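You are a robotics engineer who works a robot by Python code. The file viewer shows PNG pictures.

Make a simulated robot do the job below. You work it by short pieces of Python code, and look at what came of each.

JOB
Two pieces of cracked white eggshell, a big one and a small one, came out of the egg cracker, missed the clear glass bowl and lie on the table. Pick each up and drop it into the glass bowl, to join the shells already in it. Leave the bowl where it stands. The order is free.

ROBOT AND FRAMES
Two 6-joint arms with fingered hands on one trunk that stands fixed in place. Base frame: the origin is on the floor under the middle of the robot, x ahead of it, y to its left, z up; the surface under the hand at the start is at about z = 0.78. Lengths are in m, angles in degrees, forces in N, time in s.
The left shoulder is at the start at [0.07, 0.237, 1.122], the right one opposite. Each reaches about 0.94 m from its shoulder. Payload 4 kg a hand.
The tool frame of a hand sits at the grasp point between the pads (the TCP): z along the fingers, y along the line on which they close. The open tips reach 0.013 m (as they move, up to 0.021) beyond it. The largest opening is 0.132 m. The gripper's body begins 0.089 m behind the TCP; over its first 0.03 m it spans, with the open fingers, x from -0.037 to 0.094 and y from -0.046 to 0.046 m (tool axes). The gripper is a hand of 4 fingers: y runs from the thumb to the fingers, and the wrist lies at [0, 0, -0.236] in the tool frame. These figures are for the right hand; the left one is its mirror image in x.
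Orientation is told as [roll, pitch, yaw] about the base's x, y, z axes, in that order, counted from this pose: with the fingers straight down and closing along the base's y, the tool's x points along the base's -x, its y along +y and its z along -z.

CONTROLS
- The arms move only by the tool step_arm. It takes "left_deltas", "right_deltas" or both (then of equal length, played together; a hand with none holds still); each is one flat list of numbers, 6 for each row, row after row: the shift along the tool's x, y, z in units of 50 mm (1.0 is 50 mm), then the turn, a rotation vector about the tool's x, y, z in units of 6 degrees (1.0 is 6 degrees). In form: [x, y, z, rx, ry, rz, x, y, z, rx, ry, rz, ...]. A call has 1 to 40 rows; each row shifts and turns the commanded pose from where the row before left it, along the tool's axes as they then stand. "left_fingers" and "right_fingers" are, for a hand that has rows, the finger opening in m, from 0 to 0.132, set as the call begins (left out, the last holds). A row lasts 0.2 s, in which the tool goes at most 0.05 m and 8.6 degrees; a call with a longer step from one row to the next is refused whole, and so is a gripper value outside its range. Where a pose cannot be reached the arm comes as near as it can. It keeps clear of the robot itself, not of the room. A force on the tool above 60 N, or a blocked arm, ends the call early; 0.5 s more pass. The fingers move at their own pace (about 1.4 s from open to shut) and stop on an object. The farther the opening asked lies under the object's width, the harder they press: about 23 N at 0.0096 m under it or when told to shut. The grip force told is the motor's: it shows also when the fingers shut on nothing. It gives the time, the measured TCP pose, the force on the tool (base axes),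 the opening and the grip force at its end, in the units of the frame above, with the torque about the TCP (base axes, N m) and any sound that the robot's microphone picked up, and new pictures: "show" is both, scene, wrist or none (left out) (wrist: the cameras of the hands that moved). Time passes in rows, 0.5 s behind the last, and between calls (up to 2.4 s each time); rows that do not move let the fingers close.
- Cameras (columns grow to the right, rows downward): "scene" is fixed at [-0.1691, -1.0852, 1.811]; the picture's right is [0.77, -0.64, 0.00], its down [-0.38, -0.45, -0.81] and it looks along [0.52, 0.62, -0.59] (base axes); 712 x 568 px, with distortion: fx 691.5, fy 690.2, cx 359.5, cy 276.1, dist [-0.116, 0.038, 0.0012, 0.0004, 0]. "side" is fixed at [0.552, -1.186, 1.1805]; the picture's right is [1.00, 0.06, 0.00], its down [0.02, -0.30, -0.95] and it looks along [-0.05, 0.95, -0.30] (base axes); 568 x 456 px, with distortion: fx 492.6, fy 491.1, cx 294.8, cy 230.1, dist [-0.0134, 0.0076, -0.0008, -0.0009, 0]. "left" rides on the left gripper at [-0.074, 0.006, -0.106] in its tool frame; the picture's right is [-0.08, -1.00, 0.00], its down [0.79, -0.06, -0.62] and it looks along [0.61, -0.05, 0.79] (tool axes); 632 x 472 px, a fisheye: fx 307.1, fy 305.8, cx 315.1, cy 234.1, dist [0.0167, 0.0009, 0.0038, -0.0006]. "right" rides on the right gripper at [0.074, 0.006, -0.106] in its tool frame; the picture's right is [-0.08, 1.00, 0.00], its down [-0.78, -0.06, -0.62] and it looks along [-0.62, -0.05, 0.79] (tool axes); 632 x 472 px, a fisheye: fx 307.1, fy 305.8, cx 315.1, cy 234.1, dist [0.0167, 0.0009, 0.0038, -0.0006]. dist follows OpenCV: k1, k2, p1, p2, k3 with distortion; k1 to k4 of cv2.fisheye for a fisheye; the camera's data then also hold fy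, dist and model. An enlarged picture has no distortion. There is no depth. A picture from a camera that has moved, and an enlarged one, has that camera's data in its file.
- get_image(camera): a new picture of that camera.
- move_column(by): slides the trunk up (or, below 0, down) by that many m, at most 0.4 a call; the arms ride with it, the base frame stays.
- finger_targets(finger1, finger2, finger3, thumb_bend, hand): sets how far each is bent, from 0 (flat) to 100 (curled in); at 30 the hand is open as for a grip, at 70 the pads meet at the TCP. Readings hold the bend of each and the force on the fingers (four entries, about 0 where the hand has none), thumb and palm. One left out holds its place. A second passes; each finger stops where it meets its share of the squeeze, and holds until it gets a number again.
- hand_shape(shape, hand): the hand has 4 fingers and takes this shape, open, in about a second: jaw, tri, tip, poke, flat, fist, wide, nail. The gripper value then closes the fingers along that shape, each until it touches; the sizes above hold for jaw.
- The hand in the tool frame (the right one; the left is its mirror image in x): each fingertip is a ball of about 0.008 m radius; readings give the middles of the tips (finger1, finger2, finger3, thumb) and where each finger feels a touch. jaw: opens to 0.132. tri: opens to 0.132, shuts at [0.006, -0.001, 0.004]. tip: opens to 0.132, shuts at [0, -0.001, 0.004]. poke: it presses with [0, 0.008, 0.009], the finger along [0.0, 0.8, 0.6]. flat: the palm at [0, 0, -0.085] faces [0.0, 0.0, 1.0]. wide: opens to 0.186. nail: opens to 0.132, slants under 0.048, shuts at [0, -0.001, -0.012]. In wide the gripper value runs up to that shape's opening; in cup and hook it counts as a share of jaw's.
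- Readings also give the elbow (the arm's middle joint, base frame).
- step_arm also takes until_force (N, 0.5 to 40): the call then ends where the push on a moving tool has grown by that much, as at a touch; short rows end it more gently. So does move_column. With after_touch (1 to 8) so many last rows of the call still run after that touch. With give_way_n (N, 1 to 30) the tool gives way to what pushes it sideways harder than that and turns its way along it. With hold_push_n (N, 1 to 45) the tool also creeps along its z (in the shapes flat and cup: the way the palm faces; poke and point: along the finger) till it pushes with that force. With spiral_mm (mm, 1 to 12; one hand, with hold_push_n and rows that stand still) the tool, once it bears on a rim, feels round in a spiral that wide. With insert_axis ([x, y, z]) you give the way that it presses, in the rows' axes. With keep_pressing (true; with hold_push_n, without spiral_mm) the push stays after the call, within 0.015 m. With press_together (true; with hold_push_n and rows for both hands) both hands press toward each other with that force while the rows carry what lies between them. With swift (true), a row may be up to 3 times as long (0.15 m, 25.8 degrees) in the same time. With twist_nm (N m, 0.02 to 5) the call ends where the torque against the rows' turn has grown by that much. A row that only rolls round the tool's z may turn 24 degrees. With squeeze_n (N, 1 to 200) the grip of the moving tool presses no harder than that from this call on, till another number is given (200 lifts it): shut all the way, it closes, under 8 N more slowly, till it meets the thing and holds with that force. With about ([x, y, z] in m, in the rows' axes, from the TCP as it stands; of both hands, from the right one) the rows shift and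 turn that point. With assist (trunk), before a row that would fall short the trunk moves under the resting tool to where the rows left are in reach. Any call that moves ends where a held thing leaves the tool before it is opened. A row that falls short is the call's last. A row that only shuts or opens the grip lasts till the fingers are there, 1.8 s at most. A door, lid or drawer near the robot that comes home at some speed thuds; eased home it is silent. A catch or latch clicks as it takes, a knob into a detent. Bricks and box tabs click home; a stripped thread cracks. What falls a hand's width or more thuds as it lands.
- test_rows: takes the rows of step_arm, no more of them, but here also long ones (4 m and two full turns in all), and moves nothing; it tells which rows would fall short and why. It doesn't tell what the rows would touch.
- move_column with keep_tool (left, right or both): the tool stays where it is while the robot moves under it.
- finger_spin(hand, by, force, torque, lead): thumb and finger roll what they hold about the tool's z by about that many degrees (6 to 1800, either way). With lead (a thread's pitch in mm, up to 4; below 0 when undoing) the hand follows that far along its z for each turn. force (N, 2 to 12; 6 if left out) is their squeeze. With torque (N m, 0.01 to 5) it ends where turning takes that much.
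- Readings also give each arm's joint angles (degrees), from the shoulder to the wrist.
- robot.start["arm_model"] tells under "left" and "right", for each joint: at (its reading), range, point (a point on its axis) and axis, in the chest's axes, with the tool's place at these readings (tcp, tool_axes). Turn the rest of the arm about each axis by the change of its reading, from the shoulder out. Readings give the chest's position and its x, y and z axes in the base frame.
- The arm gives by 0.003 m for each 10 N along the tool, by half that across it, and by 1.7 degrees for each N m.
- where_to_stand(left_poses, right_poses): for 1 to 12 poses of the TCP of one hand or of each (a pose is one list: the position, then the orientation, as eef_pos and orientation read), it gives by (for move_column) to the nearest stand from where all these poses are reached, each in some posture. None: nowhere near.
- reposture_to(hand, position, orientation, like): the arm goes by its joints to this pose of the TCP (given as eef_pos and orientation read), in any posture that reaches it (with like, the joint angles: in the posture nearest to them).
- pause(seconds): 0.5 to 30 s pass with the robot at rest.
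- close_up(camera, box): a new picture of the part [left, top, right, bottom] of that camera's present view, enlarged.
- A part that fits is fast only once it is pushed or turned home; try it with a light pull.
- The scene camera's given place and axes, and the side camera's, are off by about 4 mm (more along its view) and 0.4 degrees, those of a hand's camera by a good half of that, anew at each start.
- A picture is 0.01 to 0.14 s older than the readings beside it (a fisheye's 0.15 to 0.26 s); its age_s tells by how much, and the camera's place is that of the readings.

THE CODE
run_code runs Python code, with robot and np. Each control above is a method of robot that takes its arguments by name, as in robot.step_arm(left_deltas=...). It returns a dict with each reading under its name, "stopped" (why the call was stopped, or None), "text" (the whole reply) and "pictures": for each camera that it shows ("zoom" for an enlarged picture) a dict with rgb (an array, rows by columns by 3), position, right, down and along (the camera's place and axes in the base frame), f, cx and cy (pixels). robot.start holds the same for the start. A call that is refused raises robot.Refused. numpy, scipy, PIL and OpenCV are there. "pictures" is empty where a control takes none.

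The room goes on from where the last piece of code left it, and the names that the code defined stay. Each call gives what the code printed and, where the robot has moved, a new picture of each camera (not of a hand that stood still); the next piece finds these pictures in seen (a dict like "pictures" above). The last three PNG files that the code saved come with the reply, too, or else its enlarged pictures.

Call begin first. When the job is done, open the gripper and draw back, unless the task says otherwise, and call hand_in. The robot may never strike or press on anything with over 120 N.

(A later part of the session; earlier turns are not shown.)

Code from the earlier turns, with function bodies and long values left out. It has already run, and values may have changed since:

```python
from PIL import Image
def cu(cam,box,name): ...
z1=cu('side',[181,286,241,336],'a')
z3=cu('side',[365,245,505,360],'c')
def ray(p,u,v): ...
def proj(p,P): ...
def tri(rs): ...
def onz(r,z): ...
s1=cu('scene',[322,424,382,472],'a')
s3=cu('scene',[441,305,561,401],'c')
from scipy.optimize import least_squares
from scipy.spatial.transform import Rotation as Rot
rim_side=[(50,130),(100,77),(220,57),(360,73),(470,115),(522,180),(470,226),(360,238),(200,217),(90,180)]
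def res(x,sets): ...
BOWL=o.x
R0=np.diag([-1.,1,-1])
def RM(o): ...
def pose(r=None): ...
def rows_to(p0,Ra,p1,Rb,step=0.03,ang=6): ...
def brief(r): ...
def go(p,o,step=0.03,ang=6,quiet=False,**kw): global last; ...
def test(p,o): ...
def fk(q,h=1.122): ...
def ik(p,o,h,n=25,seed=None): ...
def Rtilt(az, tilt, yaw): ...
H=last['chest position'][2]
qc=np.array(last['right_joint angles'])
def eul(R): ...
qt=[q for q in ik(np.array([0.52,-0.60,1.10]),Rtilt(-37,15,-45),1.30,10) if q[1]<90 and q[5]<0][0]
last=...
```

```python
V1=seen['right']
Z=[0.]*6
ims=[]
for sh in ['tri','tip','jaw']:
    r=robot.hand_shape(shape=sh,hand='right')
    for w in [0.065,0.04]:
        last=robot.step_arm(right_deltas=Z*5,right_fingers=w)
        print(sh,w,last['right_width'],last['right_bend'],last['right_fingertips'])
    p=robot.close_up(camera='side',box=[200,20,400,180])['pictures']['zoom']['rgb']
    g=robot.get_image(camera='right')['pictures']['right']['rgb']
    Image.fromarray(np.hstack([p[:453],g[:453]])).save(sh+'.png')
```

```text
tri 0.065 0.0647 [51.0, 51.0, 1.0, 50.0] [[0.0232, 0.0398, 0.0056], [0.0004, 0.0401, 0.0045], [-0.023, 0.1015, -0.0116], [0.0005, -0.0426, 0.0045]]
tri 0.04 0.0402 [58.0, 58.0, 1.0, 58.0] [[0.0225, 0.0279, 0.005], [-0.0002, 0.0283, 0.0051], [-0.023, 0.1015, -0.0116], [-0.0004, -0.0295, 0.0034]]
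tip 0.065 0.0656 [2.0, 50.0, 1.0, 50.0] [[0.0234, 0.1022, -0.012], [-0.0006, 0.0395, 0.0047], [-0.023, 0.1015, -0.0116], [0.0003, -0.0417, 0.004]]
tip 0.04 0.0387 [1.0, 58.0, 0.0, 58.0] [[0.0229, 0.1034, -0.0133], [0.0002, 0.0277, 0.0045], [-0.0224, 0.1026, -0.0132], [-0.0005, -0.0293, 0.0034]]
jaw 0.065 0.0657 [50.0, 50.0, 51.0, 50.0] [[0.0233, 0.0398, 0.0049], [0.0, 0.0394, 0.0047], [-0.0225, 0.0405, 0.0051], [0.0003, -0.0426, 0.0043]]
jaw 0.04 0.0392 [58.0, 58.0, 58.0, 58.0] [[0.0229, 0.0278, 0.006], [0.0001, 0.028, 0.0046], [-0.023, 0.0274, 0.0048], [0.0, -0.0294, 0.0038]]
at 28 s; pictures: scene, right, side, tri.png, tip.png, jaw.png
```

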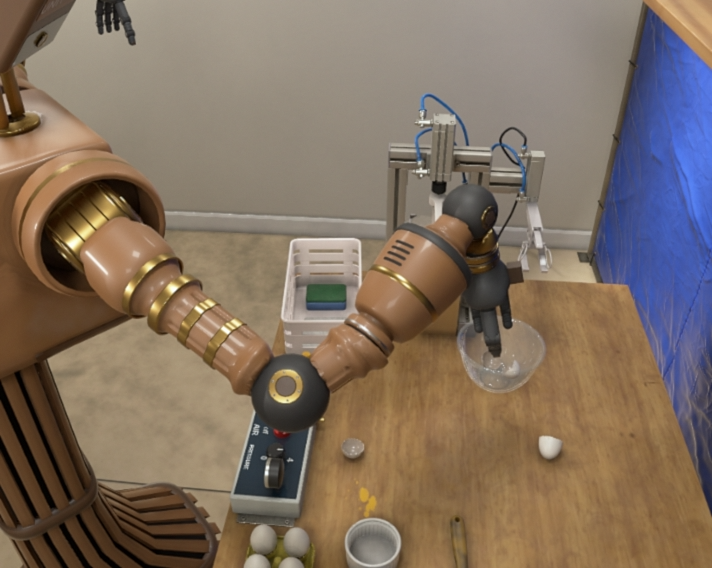

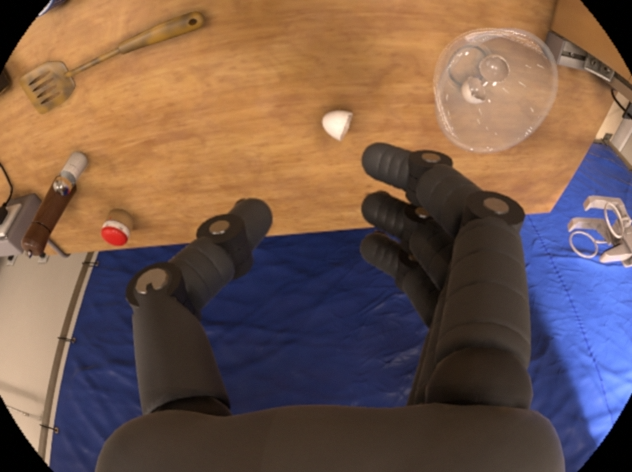

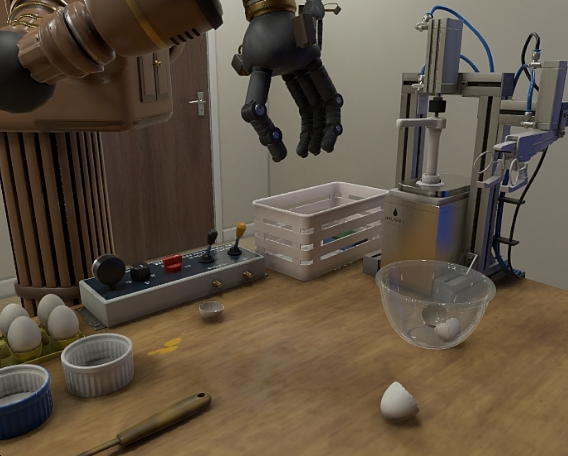

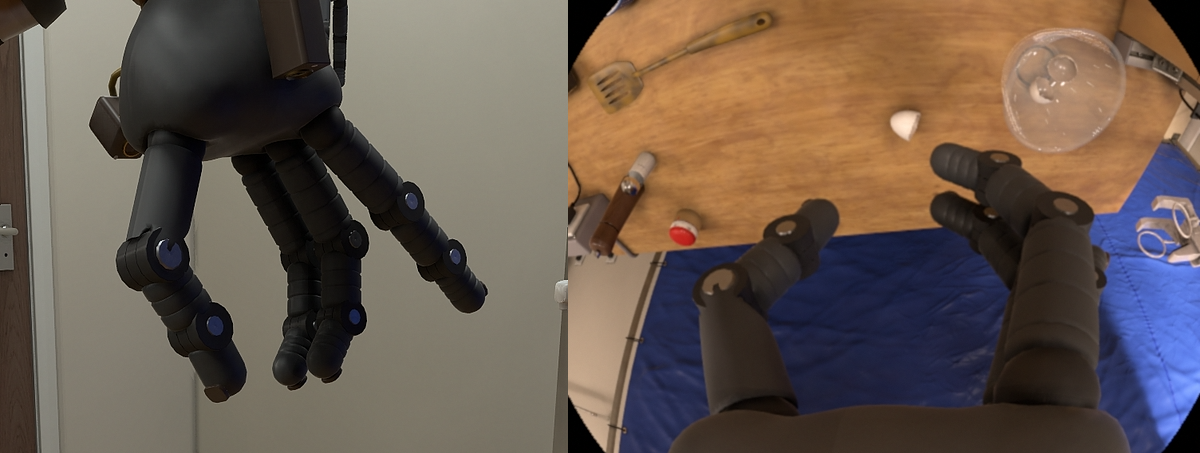

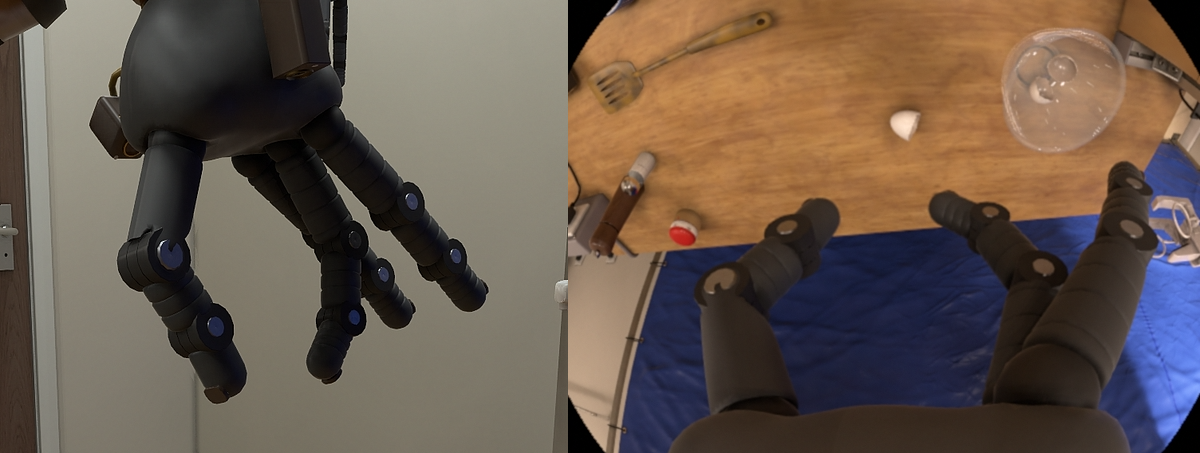

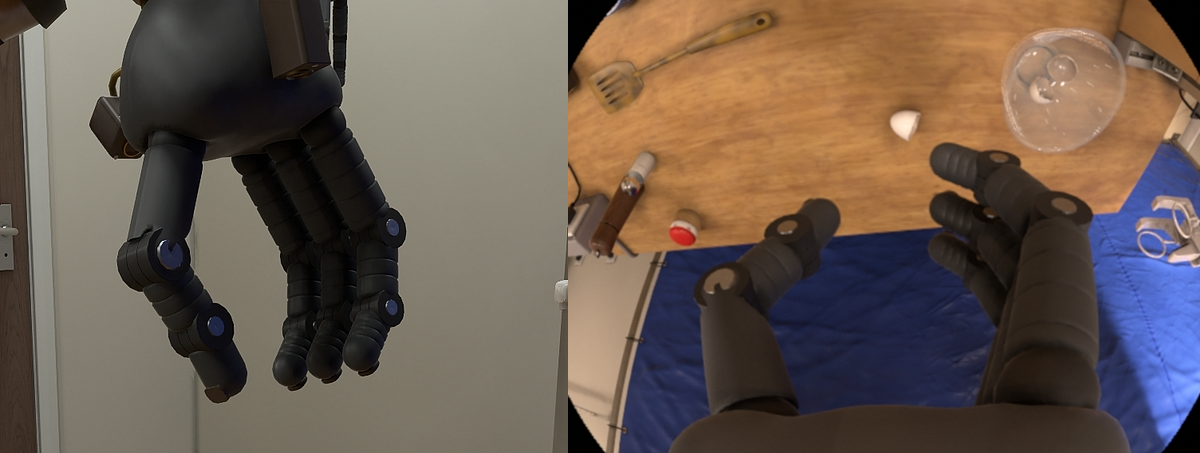

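```python
go([0.47,-0.54,0.98],[0,0,-45],right_fingers=0.07)
go([0.40,-0.47,0.90],[0,0,-45])
robot.pause(seconds=0.5)
def wz(P,half,name,cam='right'):
    p=robot.get_image(camera=cam)['pictures'][cam]
    u,v=proj(p,P)[0];Hh,W=p['rgb'].shape[:2]
    hv=half*Hh/W
    box=[int(max(0,u-half)),int(max(0,v-hv)),int(min(W,u+half)),int(min(Hh,v+hv))]
    return cu(cam,box,name)
SM=np.array([0.365,-0.433,0.797])
w1=wz(SM,55,'a')
```

```text
stopped None
  clock 29.5
  right_eef_pos [0.4687, -0.5389, 0.9786]
  right_orientation [-0.3, -0.1, -45.0]
  right_ft_force [-0.4, 0.4, -0.1]
  right_width 0.069
  right_grasp_force 0.1
  right_finger forces [0.0, 0.0, 0.0, 0.0, 0.0, 0.1]
  right_fingertips [[0.0231, 0.0419, 0.0048], [0.0005, 0.0432, 0.0057], [-0.0229, 0.0428, 0.0053], [0.0004, -0.0433, 0.0046]]
  right_joint angles [11.6, 61.3, 0.0, 97.9, 62.6, -105.5, -38.0]
  right_elbow [0.1362, -0.5517, 1.1409]
  stopped None
  clock 30.8
  right_eef_pos [0.3992, -0.4686, 0.9024]
  right_orientation [0.0, -0.3, -45.0]
  right_ft_force [0.5, -0.1, -0.1]
  right_width 0.0691
  right_grasp_force 0.0
  right_finger forces [0.0, 0.0, 0.1, 0.0, 0.0, 0.0]
  right_fingertips [[0.0231, 0.0419, 0.0048], [0.0005, 0.0432, 0.0057], [-0.0229, 0.0428, 0.0053], [0.0004, -0.0433, 0.0046]]
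  right_joint angles [-12.3, 69.0, 0.0, 114.0, 65.7, -86.9, -22.7]
  right_elbow [0.0703, -0.5711, 1.1712]
at 31 s; pictures: scene, right, side, a.png
```

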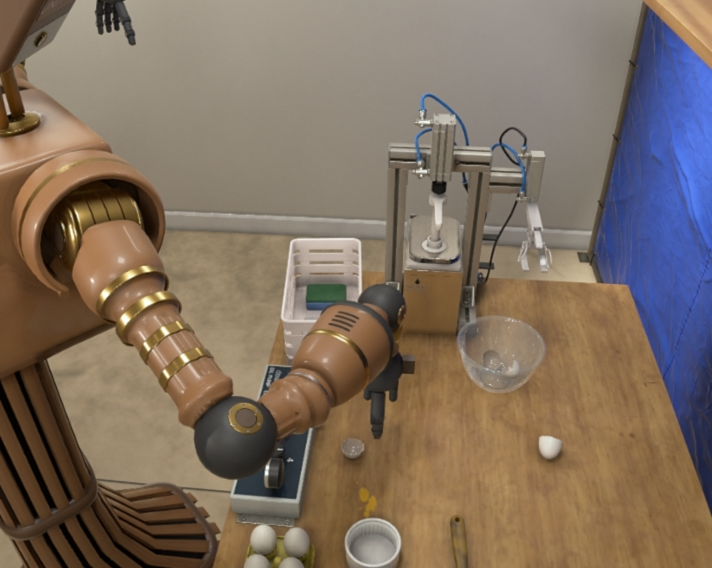

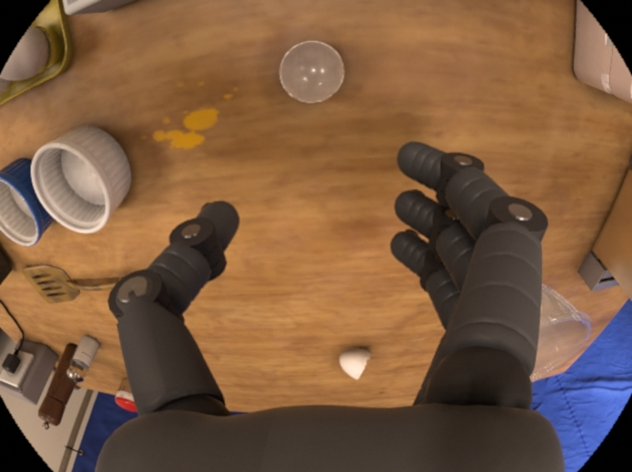

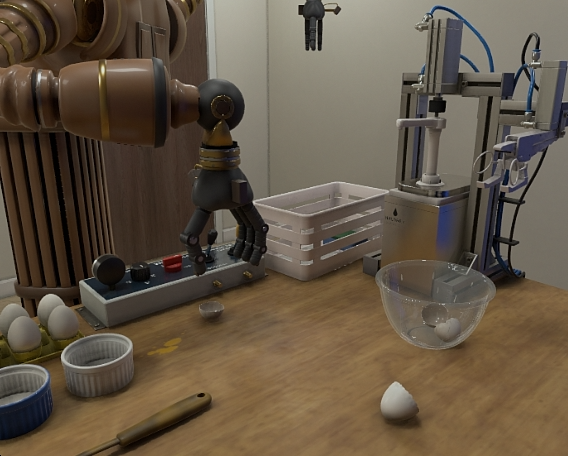

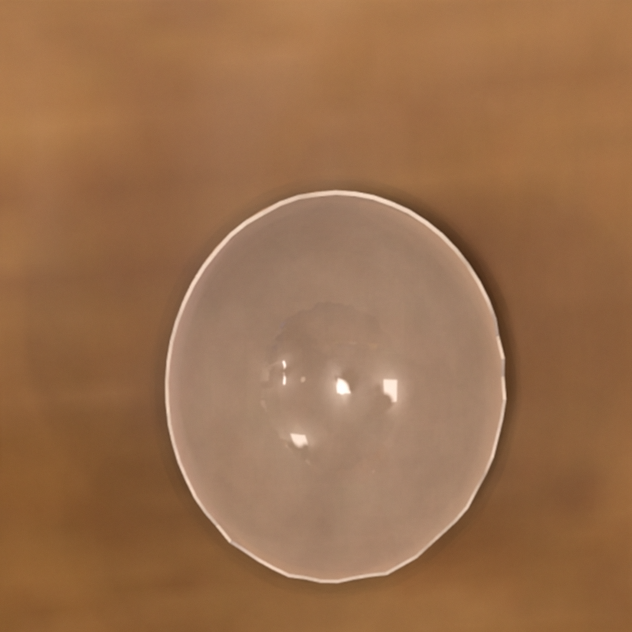

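```python
rim1=[(335,192),(232,237),(180,315),(167,385),(180,460),(232,543),(330,581),(415,557),(468,507),(505,398),(490,310),(430,228)]
for z in [0.80,0.805]:
    P=np.array([onz(ray(w1,*p),z) for p in rim1])
    o=least_squares(lambda x:np.hypot(P[:,0]-x[0],P[:,1]-x[1])-x[2],[0.36,-0.43,0.02]);print(z,o.x)
go([0.365,-0.433,0.85],[0,0,-45],step=0.015)
robot.pause(seconds=0.5)
w2=wz(SM,70,'a')
sd=cu('side',[161,250,261,330],'b')
```

```text
0.8 [ 0.3693 -0.4357  0.0207]
0.805 [ 0.3689 -0.4351  0.0202]
  stopped None
  clock 32.8
  right_eef_pos [0.3666, -0.4334, 0.8499]
  right_orientation [0.0, 0.2, -45.0]
  right_ft_force [0.2, 0.6, 0.4]
  right_width 0.0691
  right_grasp_force 0.0
  right_finger forces [0.0, 0.0, 0.0, 0.0, 0.0, 0.1]
  right_fingertips [[0.0231, 0.0419, 0.0048], [0.0005, 0.0432, 0.0057], [-0.0229, 0.0428, 0.0053], [0.0004, -0.0433, 0.0046]]
  right_joint angles [-17.8, 60.1, 0.0, 117.5, 56.0, -87.2, -21.4]
  right_elbow [0.0455, -0.5495, 1.124]
at 33 s; pictures: scene, right, side, a.png, b.png
```

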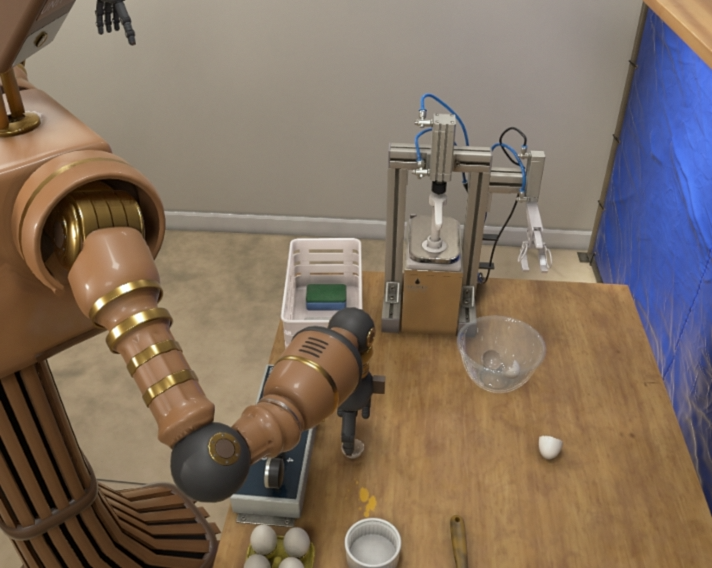

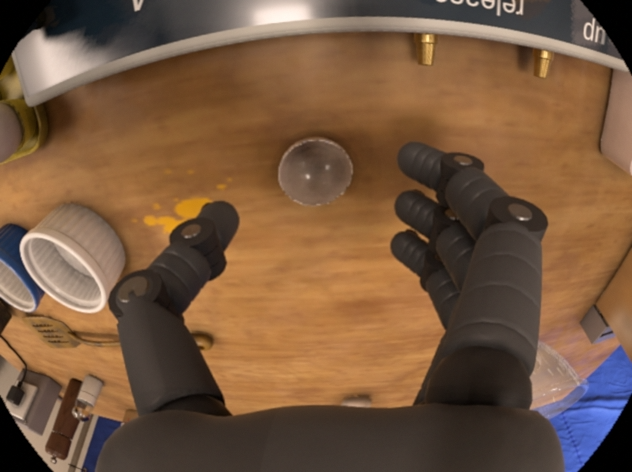

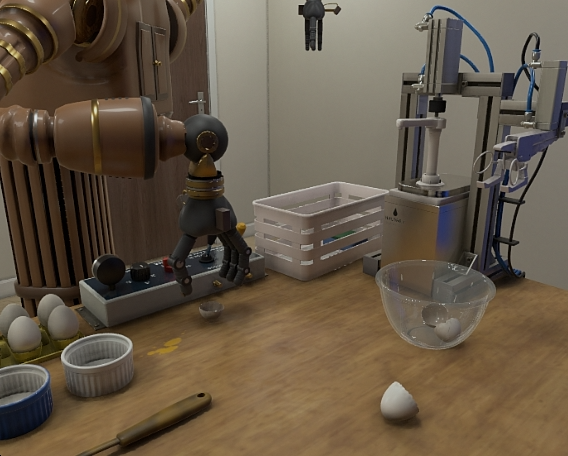

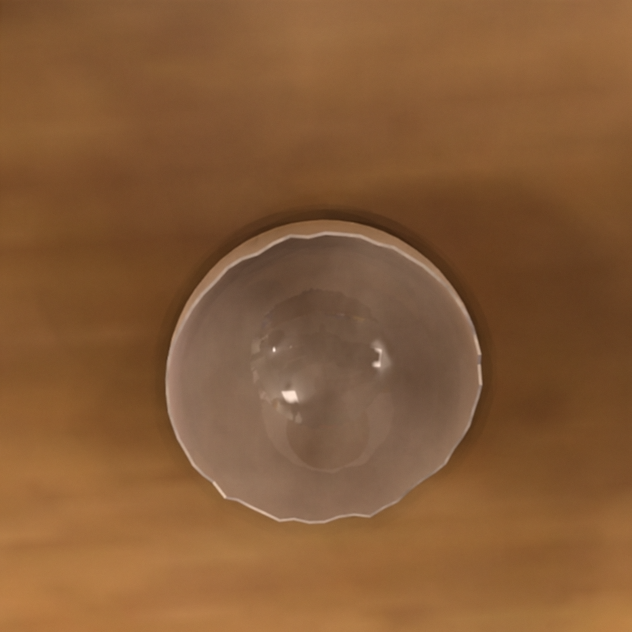

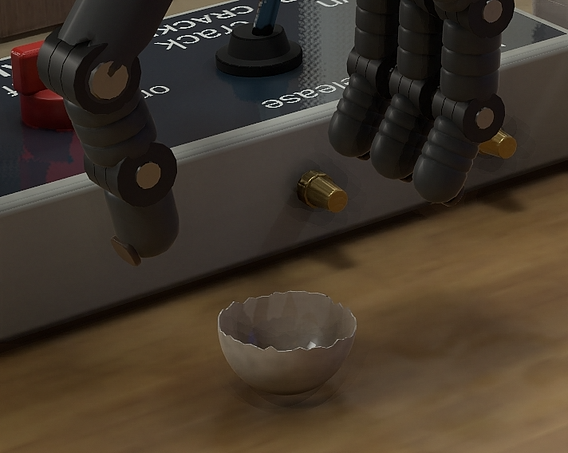

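```python
rim2=[(330,234),(228,266),(180,328),(167,385),(178,442),(225,497),(320,522),(400,499),(448,460),(481,383),(465,310),(410,255)]
o=least_squares(res,[0.367,-0.433,0.80,0.02],args=([(w1,rim1),(w2,rim2)],));print(o.x,o.fun.round(4))
rimS=[(178,190),(203,157),(300,140),(375,160),(399,190),(378,217),(290,235),(215,222)]
rimC=[(235,265),(265,200),(360,172),(455,203),(494,265),(460,337),(360,362),(275,338)]
o2=least_squares(res,[0.367,-0.433,0.80,0.02],args=([(z1,rimS),(s1,rimC)],));print(o2.x)
o3=least_squares(res,[0.367,-0.433,0.80,0.02],args=([(z1,rimS),(w1,rim1),(w2,rim2)],));print(o3.x)
def tips(r=None):
    r=r or last;p,R=pose(r);return np.array(r['right_fingertips'])@R.T+p
print(tips());print(proj(sd,tips()))
g=seen['right'];print(proj(g,tips()))
```

```text
[ 0.3685 -0.4354  0.8053  0.0203] [ 0.0001 -0.0006 -0.0007 -0.0006 -0.0007 -0.0001 -0.0001 -0.0001  0.0002  0.0005  0.0004  0.0002  0.0002  0.0001  0.      0.0004  0.001   0.0012
  0.0002 -0.0008 -0.0008 -0.0003  0.0001  0.0002]
[ 0.3654 -0.4272  0.8001  0.0204]
[ 0.3684 -0.4357  0.8046  0.0204]
[[ 0.3799 -0.3874  0.8452]
 [ 0.3968 -0.4025  0.8442]
 [ 0.413  -0.4193  0.8445]
 [ 0.3357 -0.4637  0.8453]]
[[352.5184 134.6572]
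 [397.4394 157.594 ]
 [440.7731 179.6883]
 [148.9476 232.7451]]
[[414.4568 157.3165]
 [412.142  202.3457]
 [406.3777 242.8715]
 [222.1051 215.9427]]
at 33 s; pictures: none, as the robot has not moved
```

```python
SM=np.array([0.3685,-0.4354,0.80])
go([0.3685,-0.4354,0.83],[0,0,-45],step=0.01,right_fingers=0.058,squeeze_n=1.5,quiet=True)
go([0.3685,-0.4354,0.802],[0,0,-45],step=0.005,until_force=3)
robot.pause(seconds=0.5)
print(tips())
w3=wz(SM,130,'a')
sd=cu('side',[171,270,251,334],'b')
```

```text
stopped None
  clock 35.8
  right_eef_pos [0.3675, -0.4356, 0.8004]
  right_orientation [0.0, -0.2, -45.0]
  right_ft_force [0.4, 0.4, 0.4]
  right_width 0.0591
  right_grasp_force 0.2
  right_finger forces [0.1, 0.1, 0.0, 0.1, 0.0, 0.1]
  right_fingertips [[0.0225, 0.0385, 0.005], [-0.0002, 0.0366, 0.0054], [-0.0227, 0.0369, 0.0056], [0.0, -0.039, 0.0037]]
  right_joint angles [-16.5, 49.7, 0.0, 111.9, 47.0, -88.1, -28.4]
  right_elbow [0.0356, -0.5109, 1.0697]
[[ 0.3788 -0.3925  0.7953]
 [ 0.3935 -0.4099  0.795 ]
 [ 0.4097 -0.4256  0.7949]
 [ 0.3399 -0.4632  0.7967]]
at 36 s; pictures: scene, right, side, a.png, b.png
```

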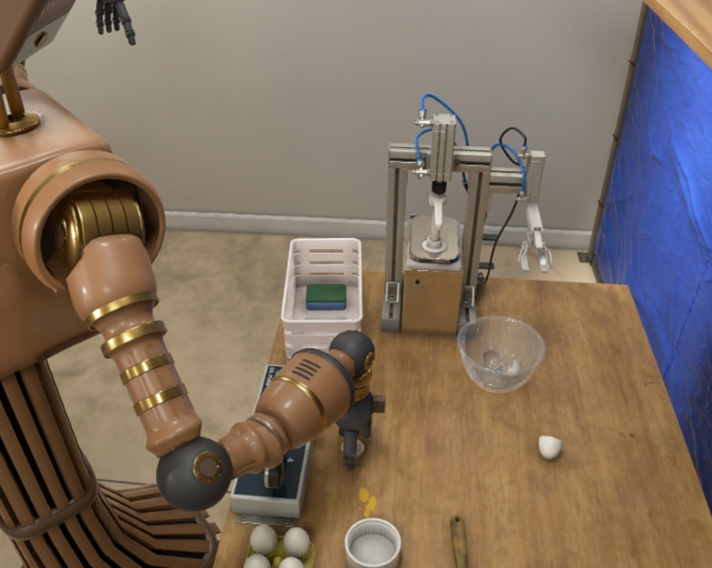

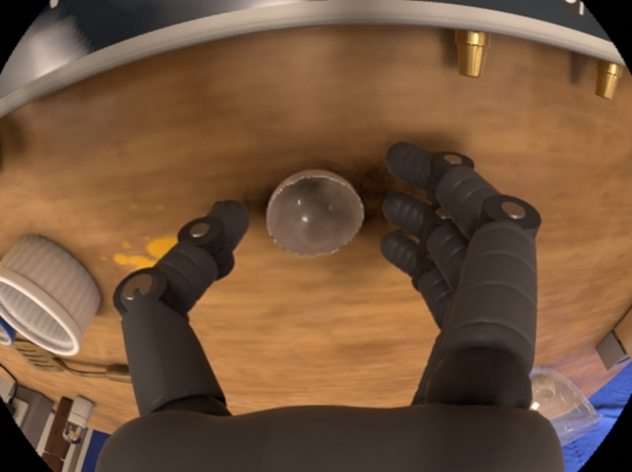

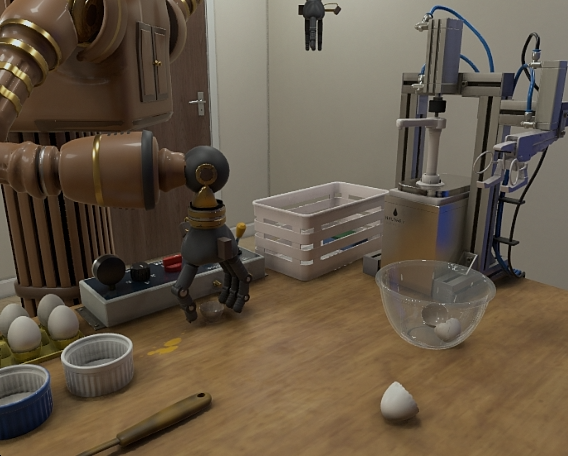

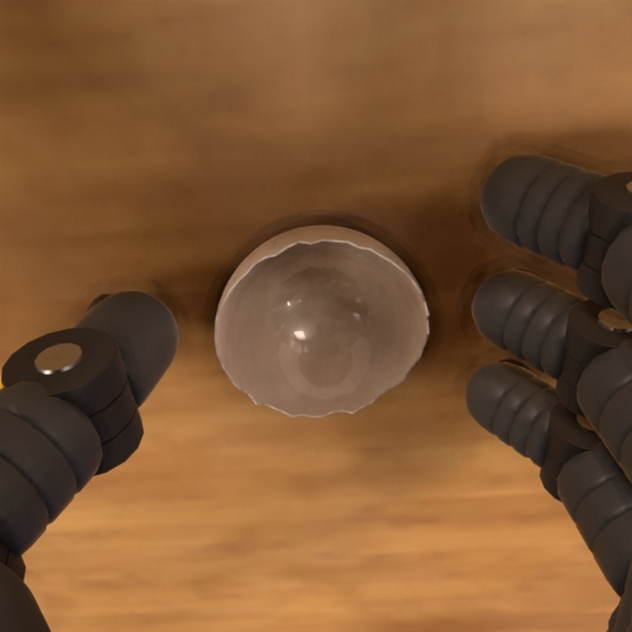

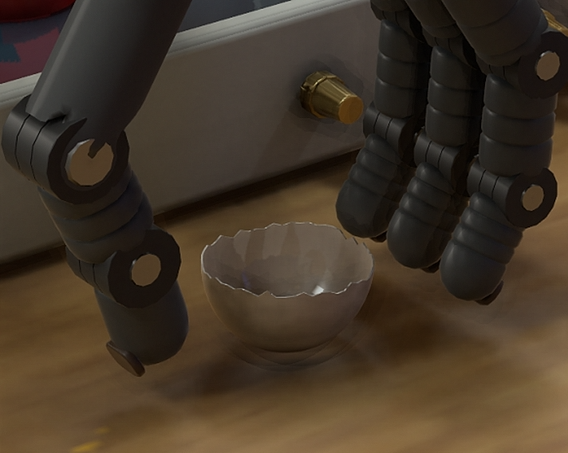

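```python
go([0.3682,-0.4352,0.802],[0,0,-45],quiet=True,right_fingers=0.048,squeeze_n=1.5)
last=robot.step_arm(right_deltas=Z*3,right_fingers=0.048,squeeze_n=1.5);brief(last)
last=robot.step_arm(right_deltas=Z*8,right_fingers=0.0,squeeze_n=1.5);brief(last)
print(last['text'])
w3=wz(SM,130,'a')
sd=cu('side',[171,270,251,334],'b')
```

```text
stopped None
  clock 37.7
  right_eef_pos [0.3676, -0.4346, 0.8038]
  right_orientation [0.0, -0.2, -45.0]
  right_ft_force [0.0, 0.5, 0.2]
  right_width 0.0483
  right_grasp_force 0.1
  right_finger forces [0.0, 0.0, 0.1, 0.0, 0.1, 0.0]
  right_fingertips [[0.0239, 0.032, 0.0053], [0.0, 0.0317, 0.0052], [-0.0234, 0.0317, 0.005], [-0.0001, -0.034, 0.0046]]
  right_joint angles [-16.4, 50.1, 0.0, 112.2, 47.2, -88.2, -28.2]
  right_elbow [0.0343, -0.512, 1.0736]
  stopped None
  clock 39.9
  right_eef_pos [0.3675, -0.4345, 0.8038]
  right_orientation [0.0, -0.2, -45.0]
  right_ft_force [0.2, -0.2, -0.5]
  right_width 0.0277
  right_grasp_force 1.3
  right_finger forces [0.7, 0.7, 1.0, 0.0, 2.1, 0.0]
  right_fingertips [[0.0233, 0.0127, 0.0051], [0.0001, 0.0271, 0.0051], [-0.0228, 0.0106, 0.0054], [-0.0002, -0.0292, 0.0048]]
  right_joint angles [-16.4, 50.1, 0.0, 112.2, 47.2, -88.2, -28.2]
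  right_elbow [0.0343, -0.512, 1.0736]
  >> right_touch: [[0.0174, 0.0089, 0.0043], [0.0007, 0.0199, 0.0027], [-0.0176, 0.0077, 0.0036], [-0.0008, -0.0214, 0.004]]
clock: 39.9
left_eef_pos: [0.5083, 0.6866, 1.2862]
left_orientation: [0.0, 0.0, 0.0]
left_ft_force: [-0.6, -0.7, -0.8]
left_mean force: [-0.07, 0.13, -0.13]
left_wrist_torque: [0.0, 0.01, 0.02]
left_width: 0.1317
left_grasp_force: 0.0
left_shape: jaw
left_bend: [30.0, 30.0, 30.0, 30.0]
left_finger forces: [0.0, 0.1, 0.0, 0.0, 0.0, 0.0]
left_fingertips: [[-0.0233, 0.0744, 0.0046], [-0.0004, 0.0734, 0.0048], [0.0237, 0.0744, 0.005], [0.0004, -0.0758, 0.0045]]
left_joint angles: [-31.1, 132.7, 0.0, 47.3, 141.0, -90.8, 60.0]
left_elbow: [0.2222, 0.4991, 1.4923]
right_eef_pos: [0.3675, -0.4345, 0.8038]
right_orientation: [0.0, -0.2, -45.0]
right_ft_force: [0.2, -0.2, -0.5]
right_mean force: [0.14, 0.1, 0.06]
right_wrist_torque: [-0.04, 0.03, -0.02]
right_width: 0.0277
right_grasp_force: 1.3
right_shape: jaw
right_bend: [67.0, 59.0, 68.0, 58.0]
right_finger forces: [0.7, 0.7, 1.0, 0.0, 2.1, 0.0]
right_fingertips: [[0.0233, 0.0127, 0.0051], [0.0001, 0.0271, 0.0051], [-0.0228, 0.0106, 0.0054], [-0.0002, -0.0292, 0.0048]]
right_touch: [[0.0174, 0.0089, 0.0043], [0.0007, 0.0199, 0.0027], [-0.0176, 0.0077, 0.0036], [-0.0008, -0.0214, 0.004]]
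right_joint angles: [-16.4, 50.1, 0.0, 112.2, 47.2, -88.2, -28.2]
right_elbow: [0.0343, -0.512, 1.0736]
right joints allow a turn about the tool's z of: [200.0, -140.0]
trunk travel left (down, up): [-0.784, 0.156]
chest position: [0.0002, 0.0004, 1.3006]
chest axes: [[1.0, 0.0, -0.0003], [0.0, 1.0, 0.0], [0.0003, 0.0, 1.0]]
at 40 s; pictures: scene, right, side, a.png, b.png
```

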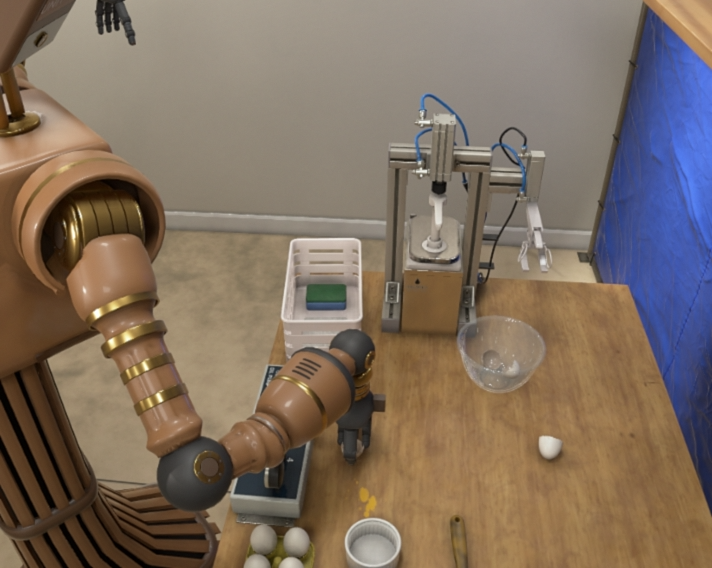

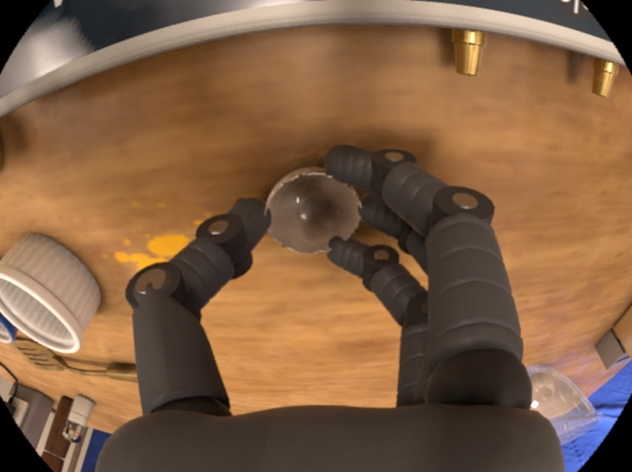

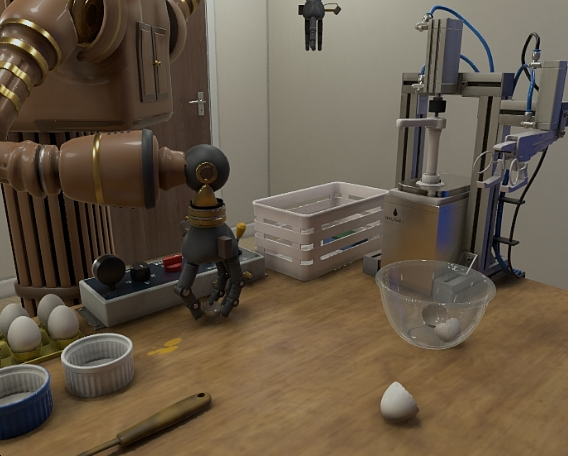

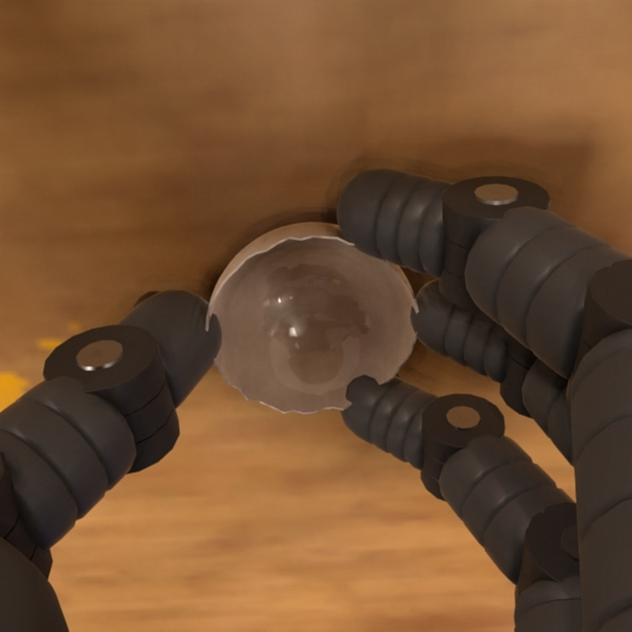

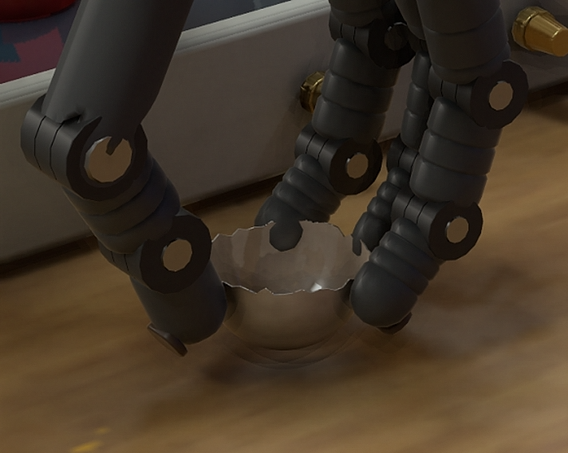

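```python
go([0.3675,-0.4345,0.85],[0,0,-45],step=0.006)
w3=wz(pose()[0],130,'a')
sd=cu('side',[161,250,261,330],'b')
```

```text
stopped None
  clock 41.9
  right_eef_pos [0.3687, -0.4358, 0.8496]
  right_orientation [-0.2, 0.4, -45.0]
  right_ft_force [-0.2, 0.1, -0.5]
  right_width 0.0276
  right_grasp_force 0.9
  right_finger forces [0.7, 0.8, 0.9, 0.0, 2.0, 0.0]
  right_fingertips [[0.0233, 0.0127, 0.0051], [0.0001, 0.0271, 0.0051], [-0.0228, 0.0106, 0.0054], [-0.0002, -0.0292, 0.0048]]
  right_joint angles [-17.3, 60.0, 0.0, 117.1, 56.1, -87.5, -21.8]
  right_elbow [0.0478, -0.5489, 1.1235]
  >> right_touch: [[0.0169, 0.0092, 0.0036], [0.0009, 0.0197, 0.0043], [-0.0185, 0.0071, 0.0039], [-0.0003, -0.0212, 0.0032]]
at 42 s; pictures: scene, right, side, a.png, b.png
```

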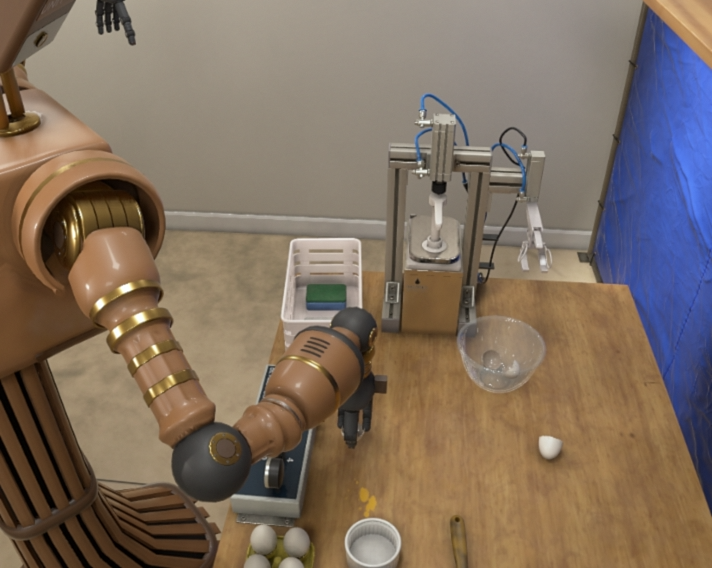

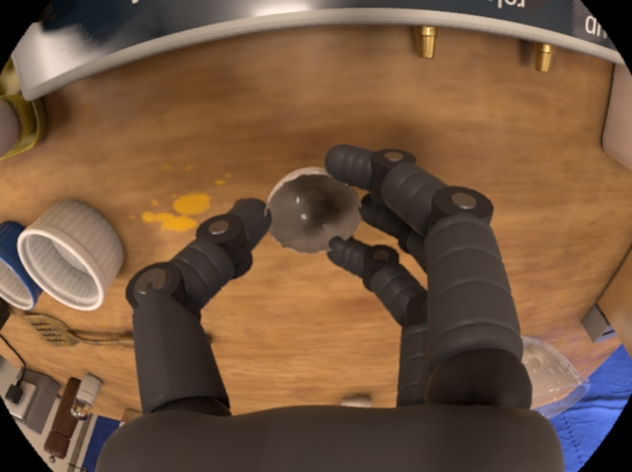

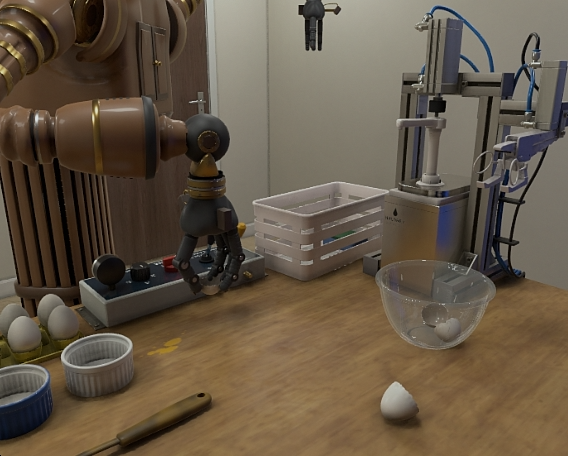

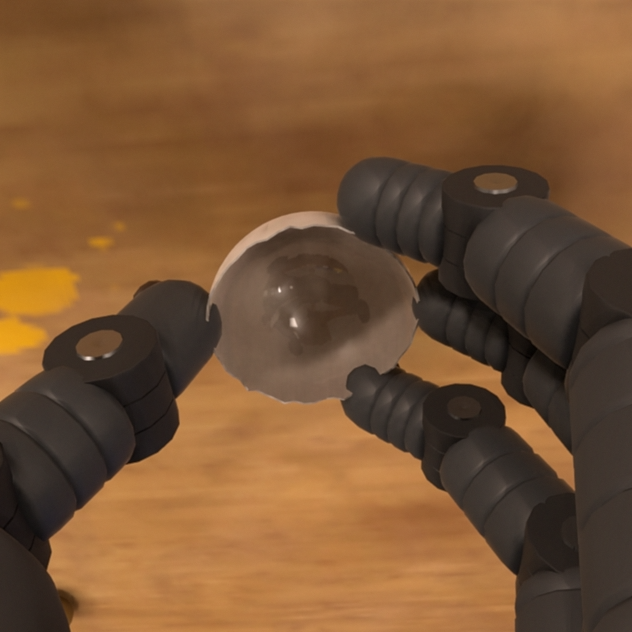

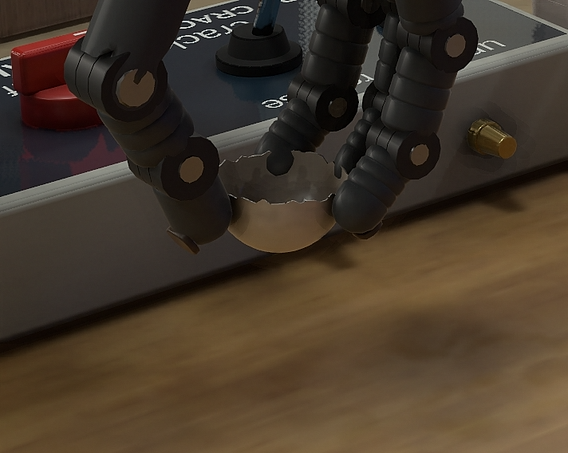

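```python
OB=[float(a) for a in eul(Rtilt(-20,18,-45))];print(OB)
go([0.42,-0.48,0.90],[0,0,-45],step=0.015,quiet=True)
test([0.62,-0.50,0.935],OB)
go([0.62,-0.50,0.935],OB,step=0.015,ang=3)
robot.pause(seconds=0.5)
BW=np.array([0.73,-0.472,0.85])
b1=wz(BW,150,'a')
```

```text
[7.818785528573544, -16.26405480331125, -46.11893888774138]
every row is in reach
right fingertips at the last pose, as now bent (base frame): [[0.614, -0.476, 0.926], [0.639, -0.482, 0.934], [0.643, -0.509, 0.938], [0.6, -0.521, 0.928]]
  stopped None
  clock 46.8
  right_eef_pos [0.6195, -0.5001, 0.9341]
  right_orientation [8.0, -16.3, -46.2]
  right_ft_force [-0.2, 0.9, -0.2]
  right_width 0.0276
  right_grasp_force 1.1
  right_finger forces [0.8, 0.7, 1.1, 0.1, 1.9, 0.0]
  right_fingertips [[0.0233, 0.0127, 0.0051], [0.0001, 0.0271, 0.0051], [-0.0228, 0.0106, 0.0054], [-0.0002, -0.0292, 0.0048]]
  right_joint angles [26.0, 35.2, 0.0, 86.0, 28.8, -95.4, -48.8]
  right_elbow [0.2241, -0.4422, 1.051]
  >> right_touch: [[0.0171, 0.0089, 0.0042], [0.0011, 0.0201, 0.003], [-0.018, 0.0067, 0.0038], [0.0003, -0.0213, 0.003]]
at 47 s; pictures: scene, right, side, a.png
```

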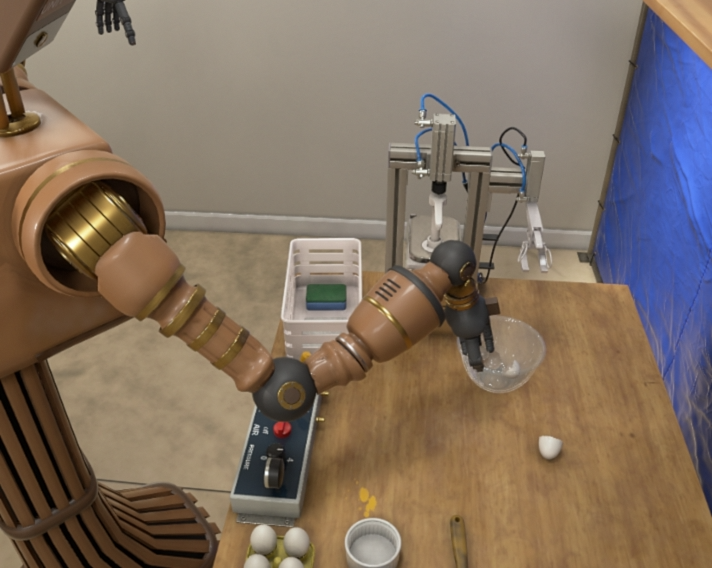

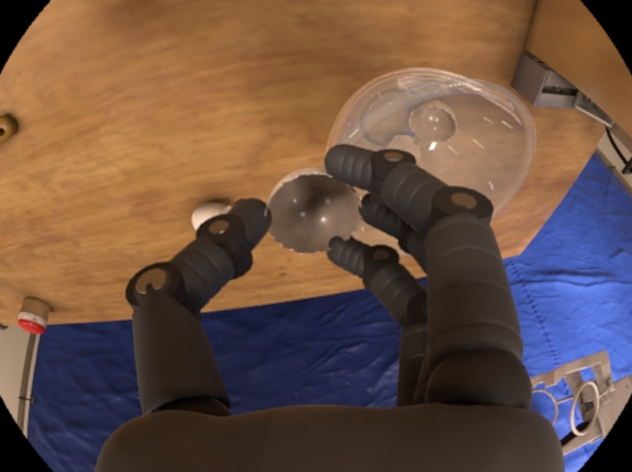

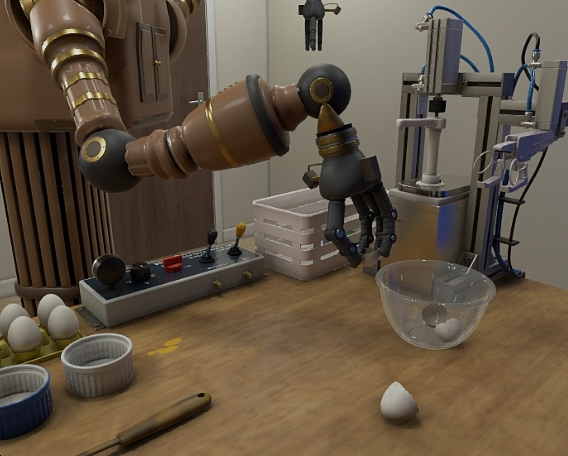

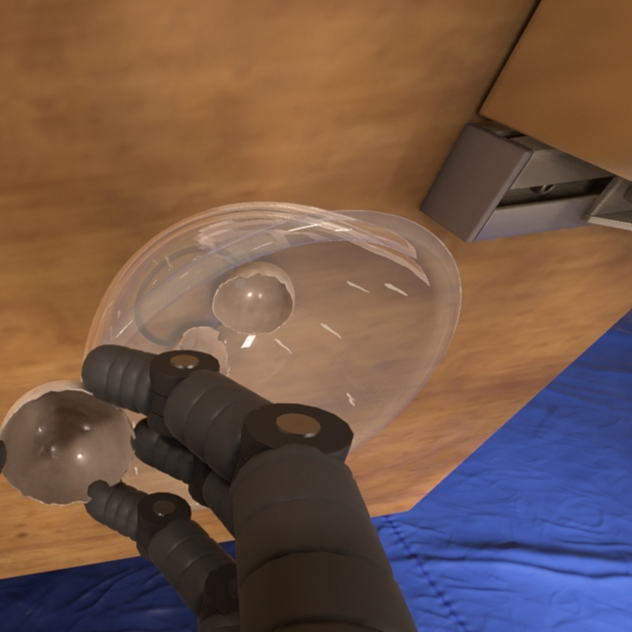

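```python
rimW=[(380,212),(440,240),(461,290),(440,360),(390,418),(130,290),(200,242)]
rimV=[(433,85),(450,42),(490,30),(540,43),(557,80),(538,125),(505,148),(445,135)]
o=least_squares(res,BOWL,args=([(z3,rim_side),(b1,rimW[:5]),(V1,rimV)],));print(o.x,o.fun.round(3))
print('A',tri([ray(z3,283,272),ray(b1,253,300),ray(s3,297,322)]))
print('B',tri([ray(z3,333,335),ray(s3,418,385),ray(V1,473,91)]))
print('base',tri([ray(z3,255,355),ray(s3,318,430)]))
```

```text
[ 0.7253 -0.4754  0.8791  0.0902] [-0.002 -0.003 -0.001 -0.001 -0.002  0.001  0.002 -0.002 -0.005 -0.001 -0.     0.     0.001  0.002  0.002  0.003  0.012 -0.001 -0.004  0.     0.001
  0.    -0.003]
A (array([ 0.7397, -0.4433,  0.8063]), [np.float64(0.002067458695220597), np.float64(0.0029384618889154823), np.float64(0.004202631345320494)])
B (array([ 0.7508, -0.4908,  0.8033]), [np.float64(0.001630409007083409), np.float64(0.004017278256559391), np.float64(0.003674317533835442)])
base (array([ 0.7279, -0.4629,  0.7757]), [np.float64(0.0002859538590261521), np.float64(0.0002859538590259984)])
at 47 s; pictures: none, as the robot has not moved
```

```python
go([0.705,-0.478,0.915],OB,step=0.012,quiet=True)
go([0.721,-0.476,0.853],OB,step=0.005,until_force=2)
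b2=wz(pose()[0],200,'a')
sd=cu('side',[345,200,525,360],'b')
sc=cu('scene',[431,285,571,401],'c')
```

```text
stopped None
  clock 52.7
  right_eef_pos [0.7213, -0.4772, 0.8505]
  right_orientation [7.3, -16.5, -46.1]
  right_ft_force [-0.5, 0.0, -0.3]
  right_width 0.0276
  right_grasp_force 1.1
  right_finger forces [0.7, 0.7, 1.0, 0.0, 1.9, 0.1]
  right_fingertips [[0.0233, 0.0127, 0.0051], [0.0001, 0.0271, 0.0051], [-0.0228, 0.0106, 0.0054], [-0.0002, -0.0292, 0.0048]]
  right_joint angles [43.1, 20.8, 0.0, 50.0, 12.6, -77.0, -58.1]
  right_elbow [0.3235, -0.3653, 1.0787]
  >> right_touch: [[0.0172, 0.0092, 0.0041], [0.0013, 0.02, 0.0022], [-0.0181, 0.0065, 0.004], [0.0004, -0.0203, 0.0033]]
at 53 s; pictures: scene, right, side, a.png, b.png, c.png
```

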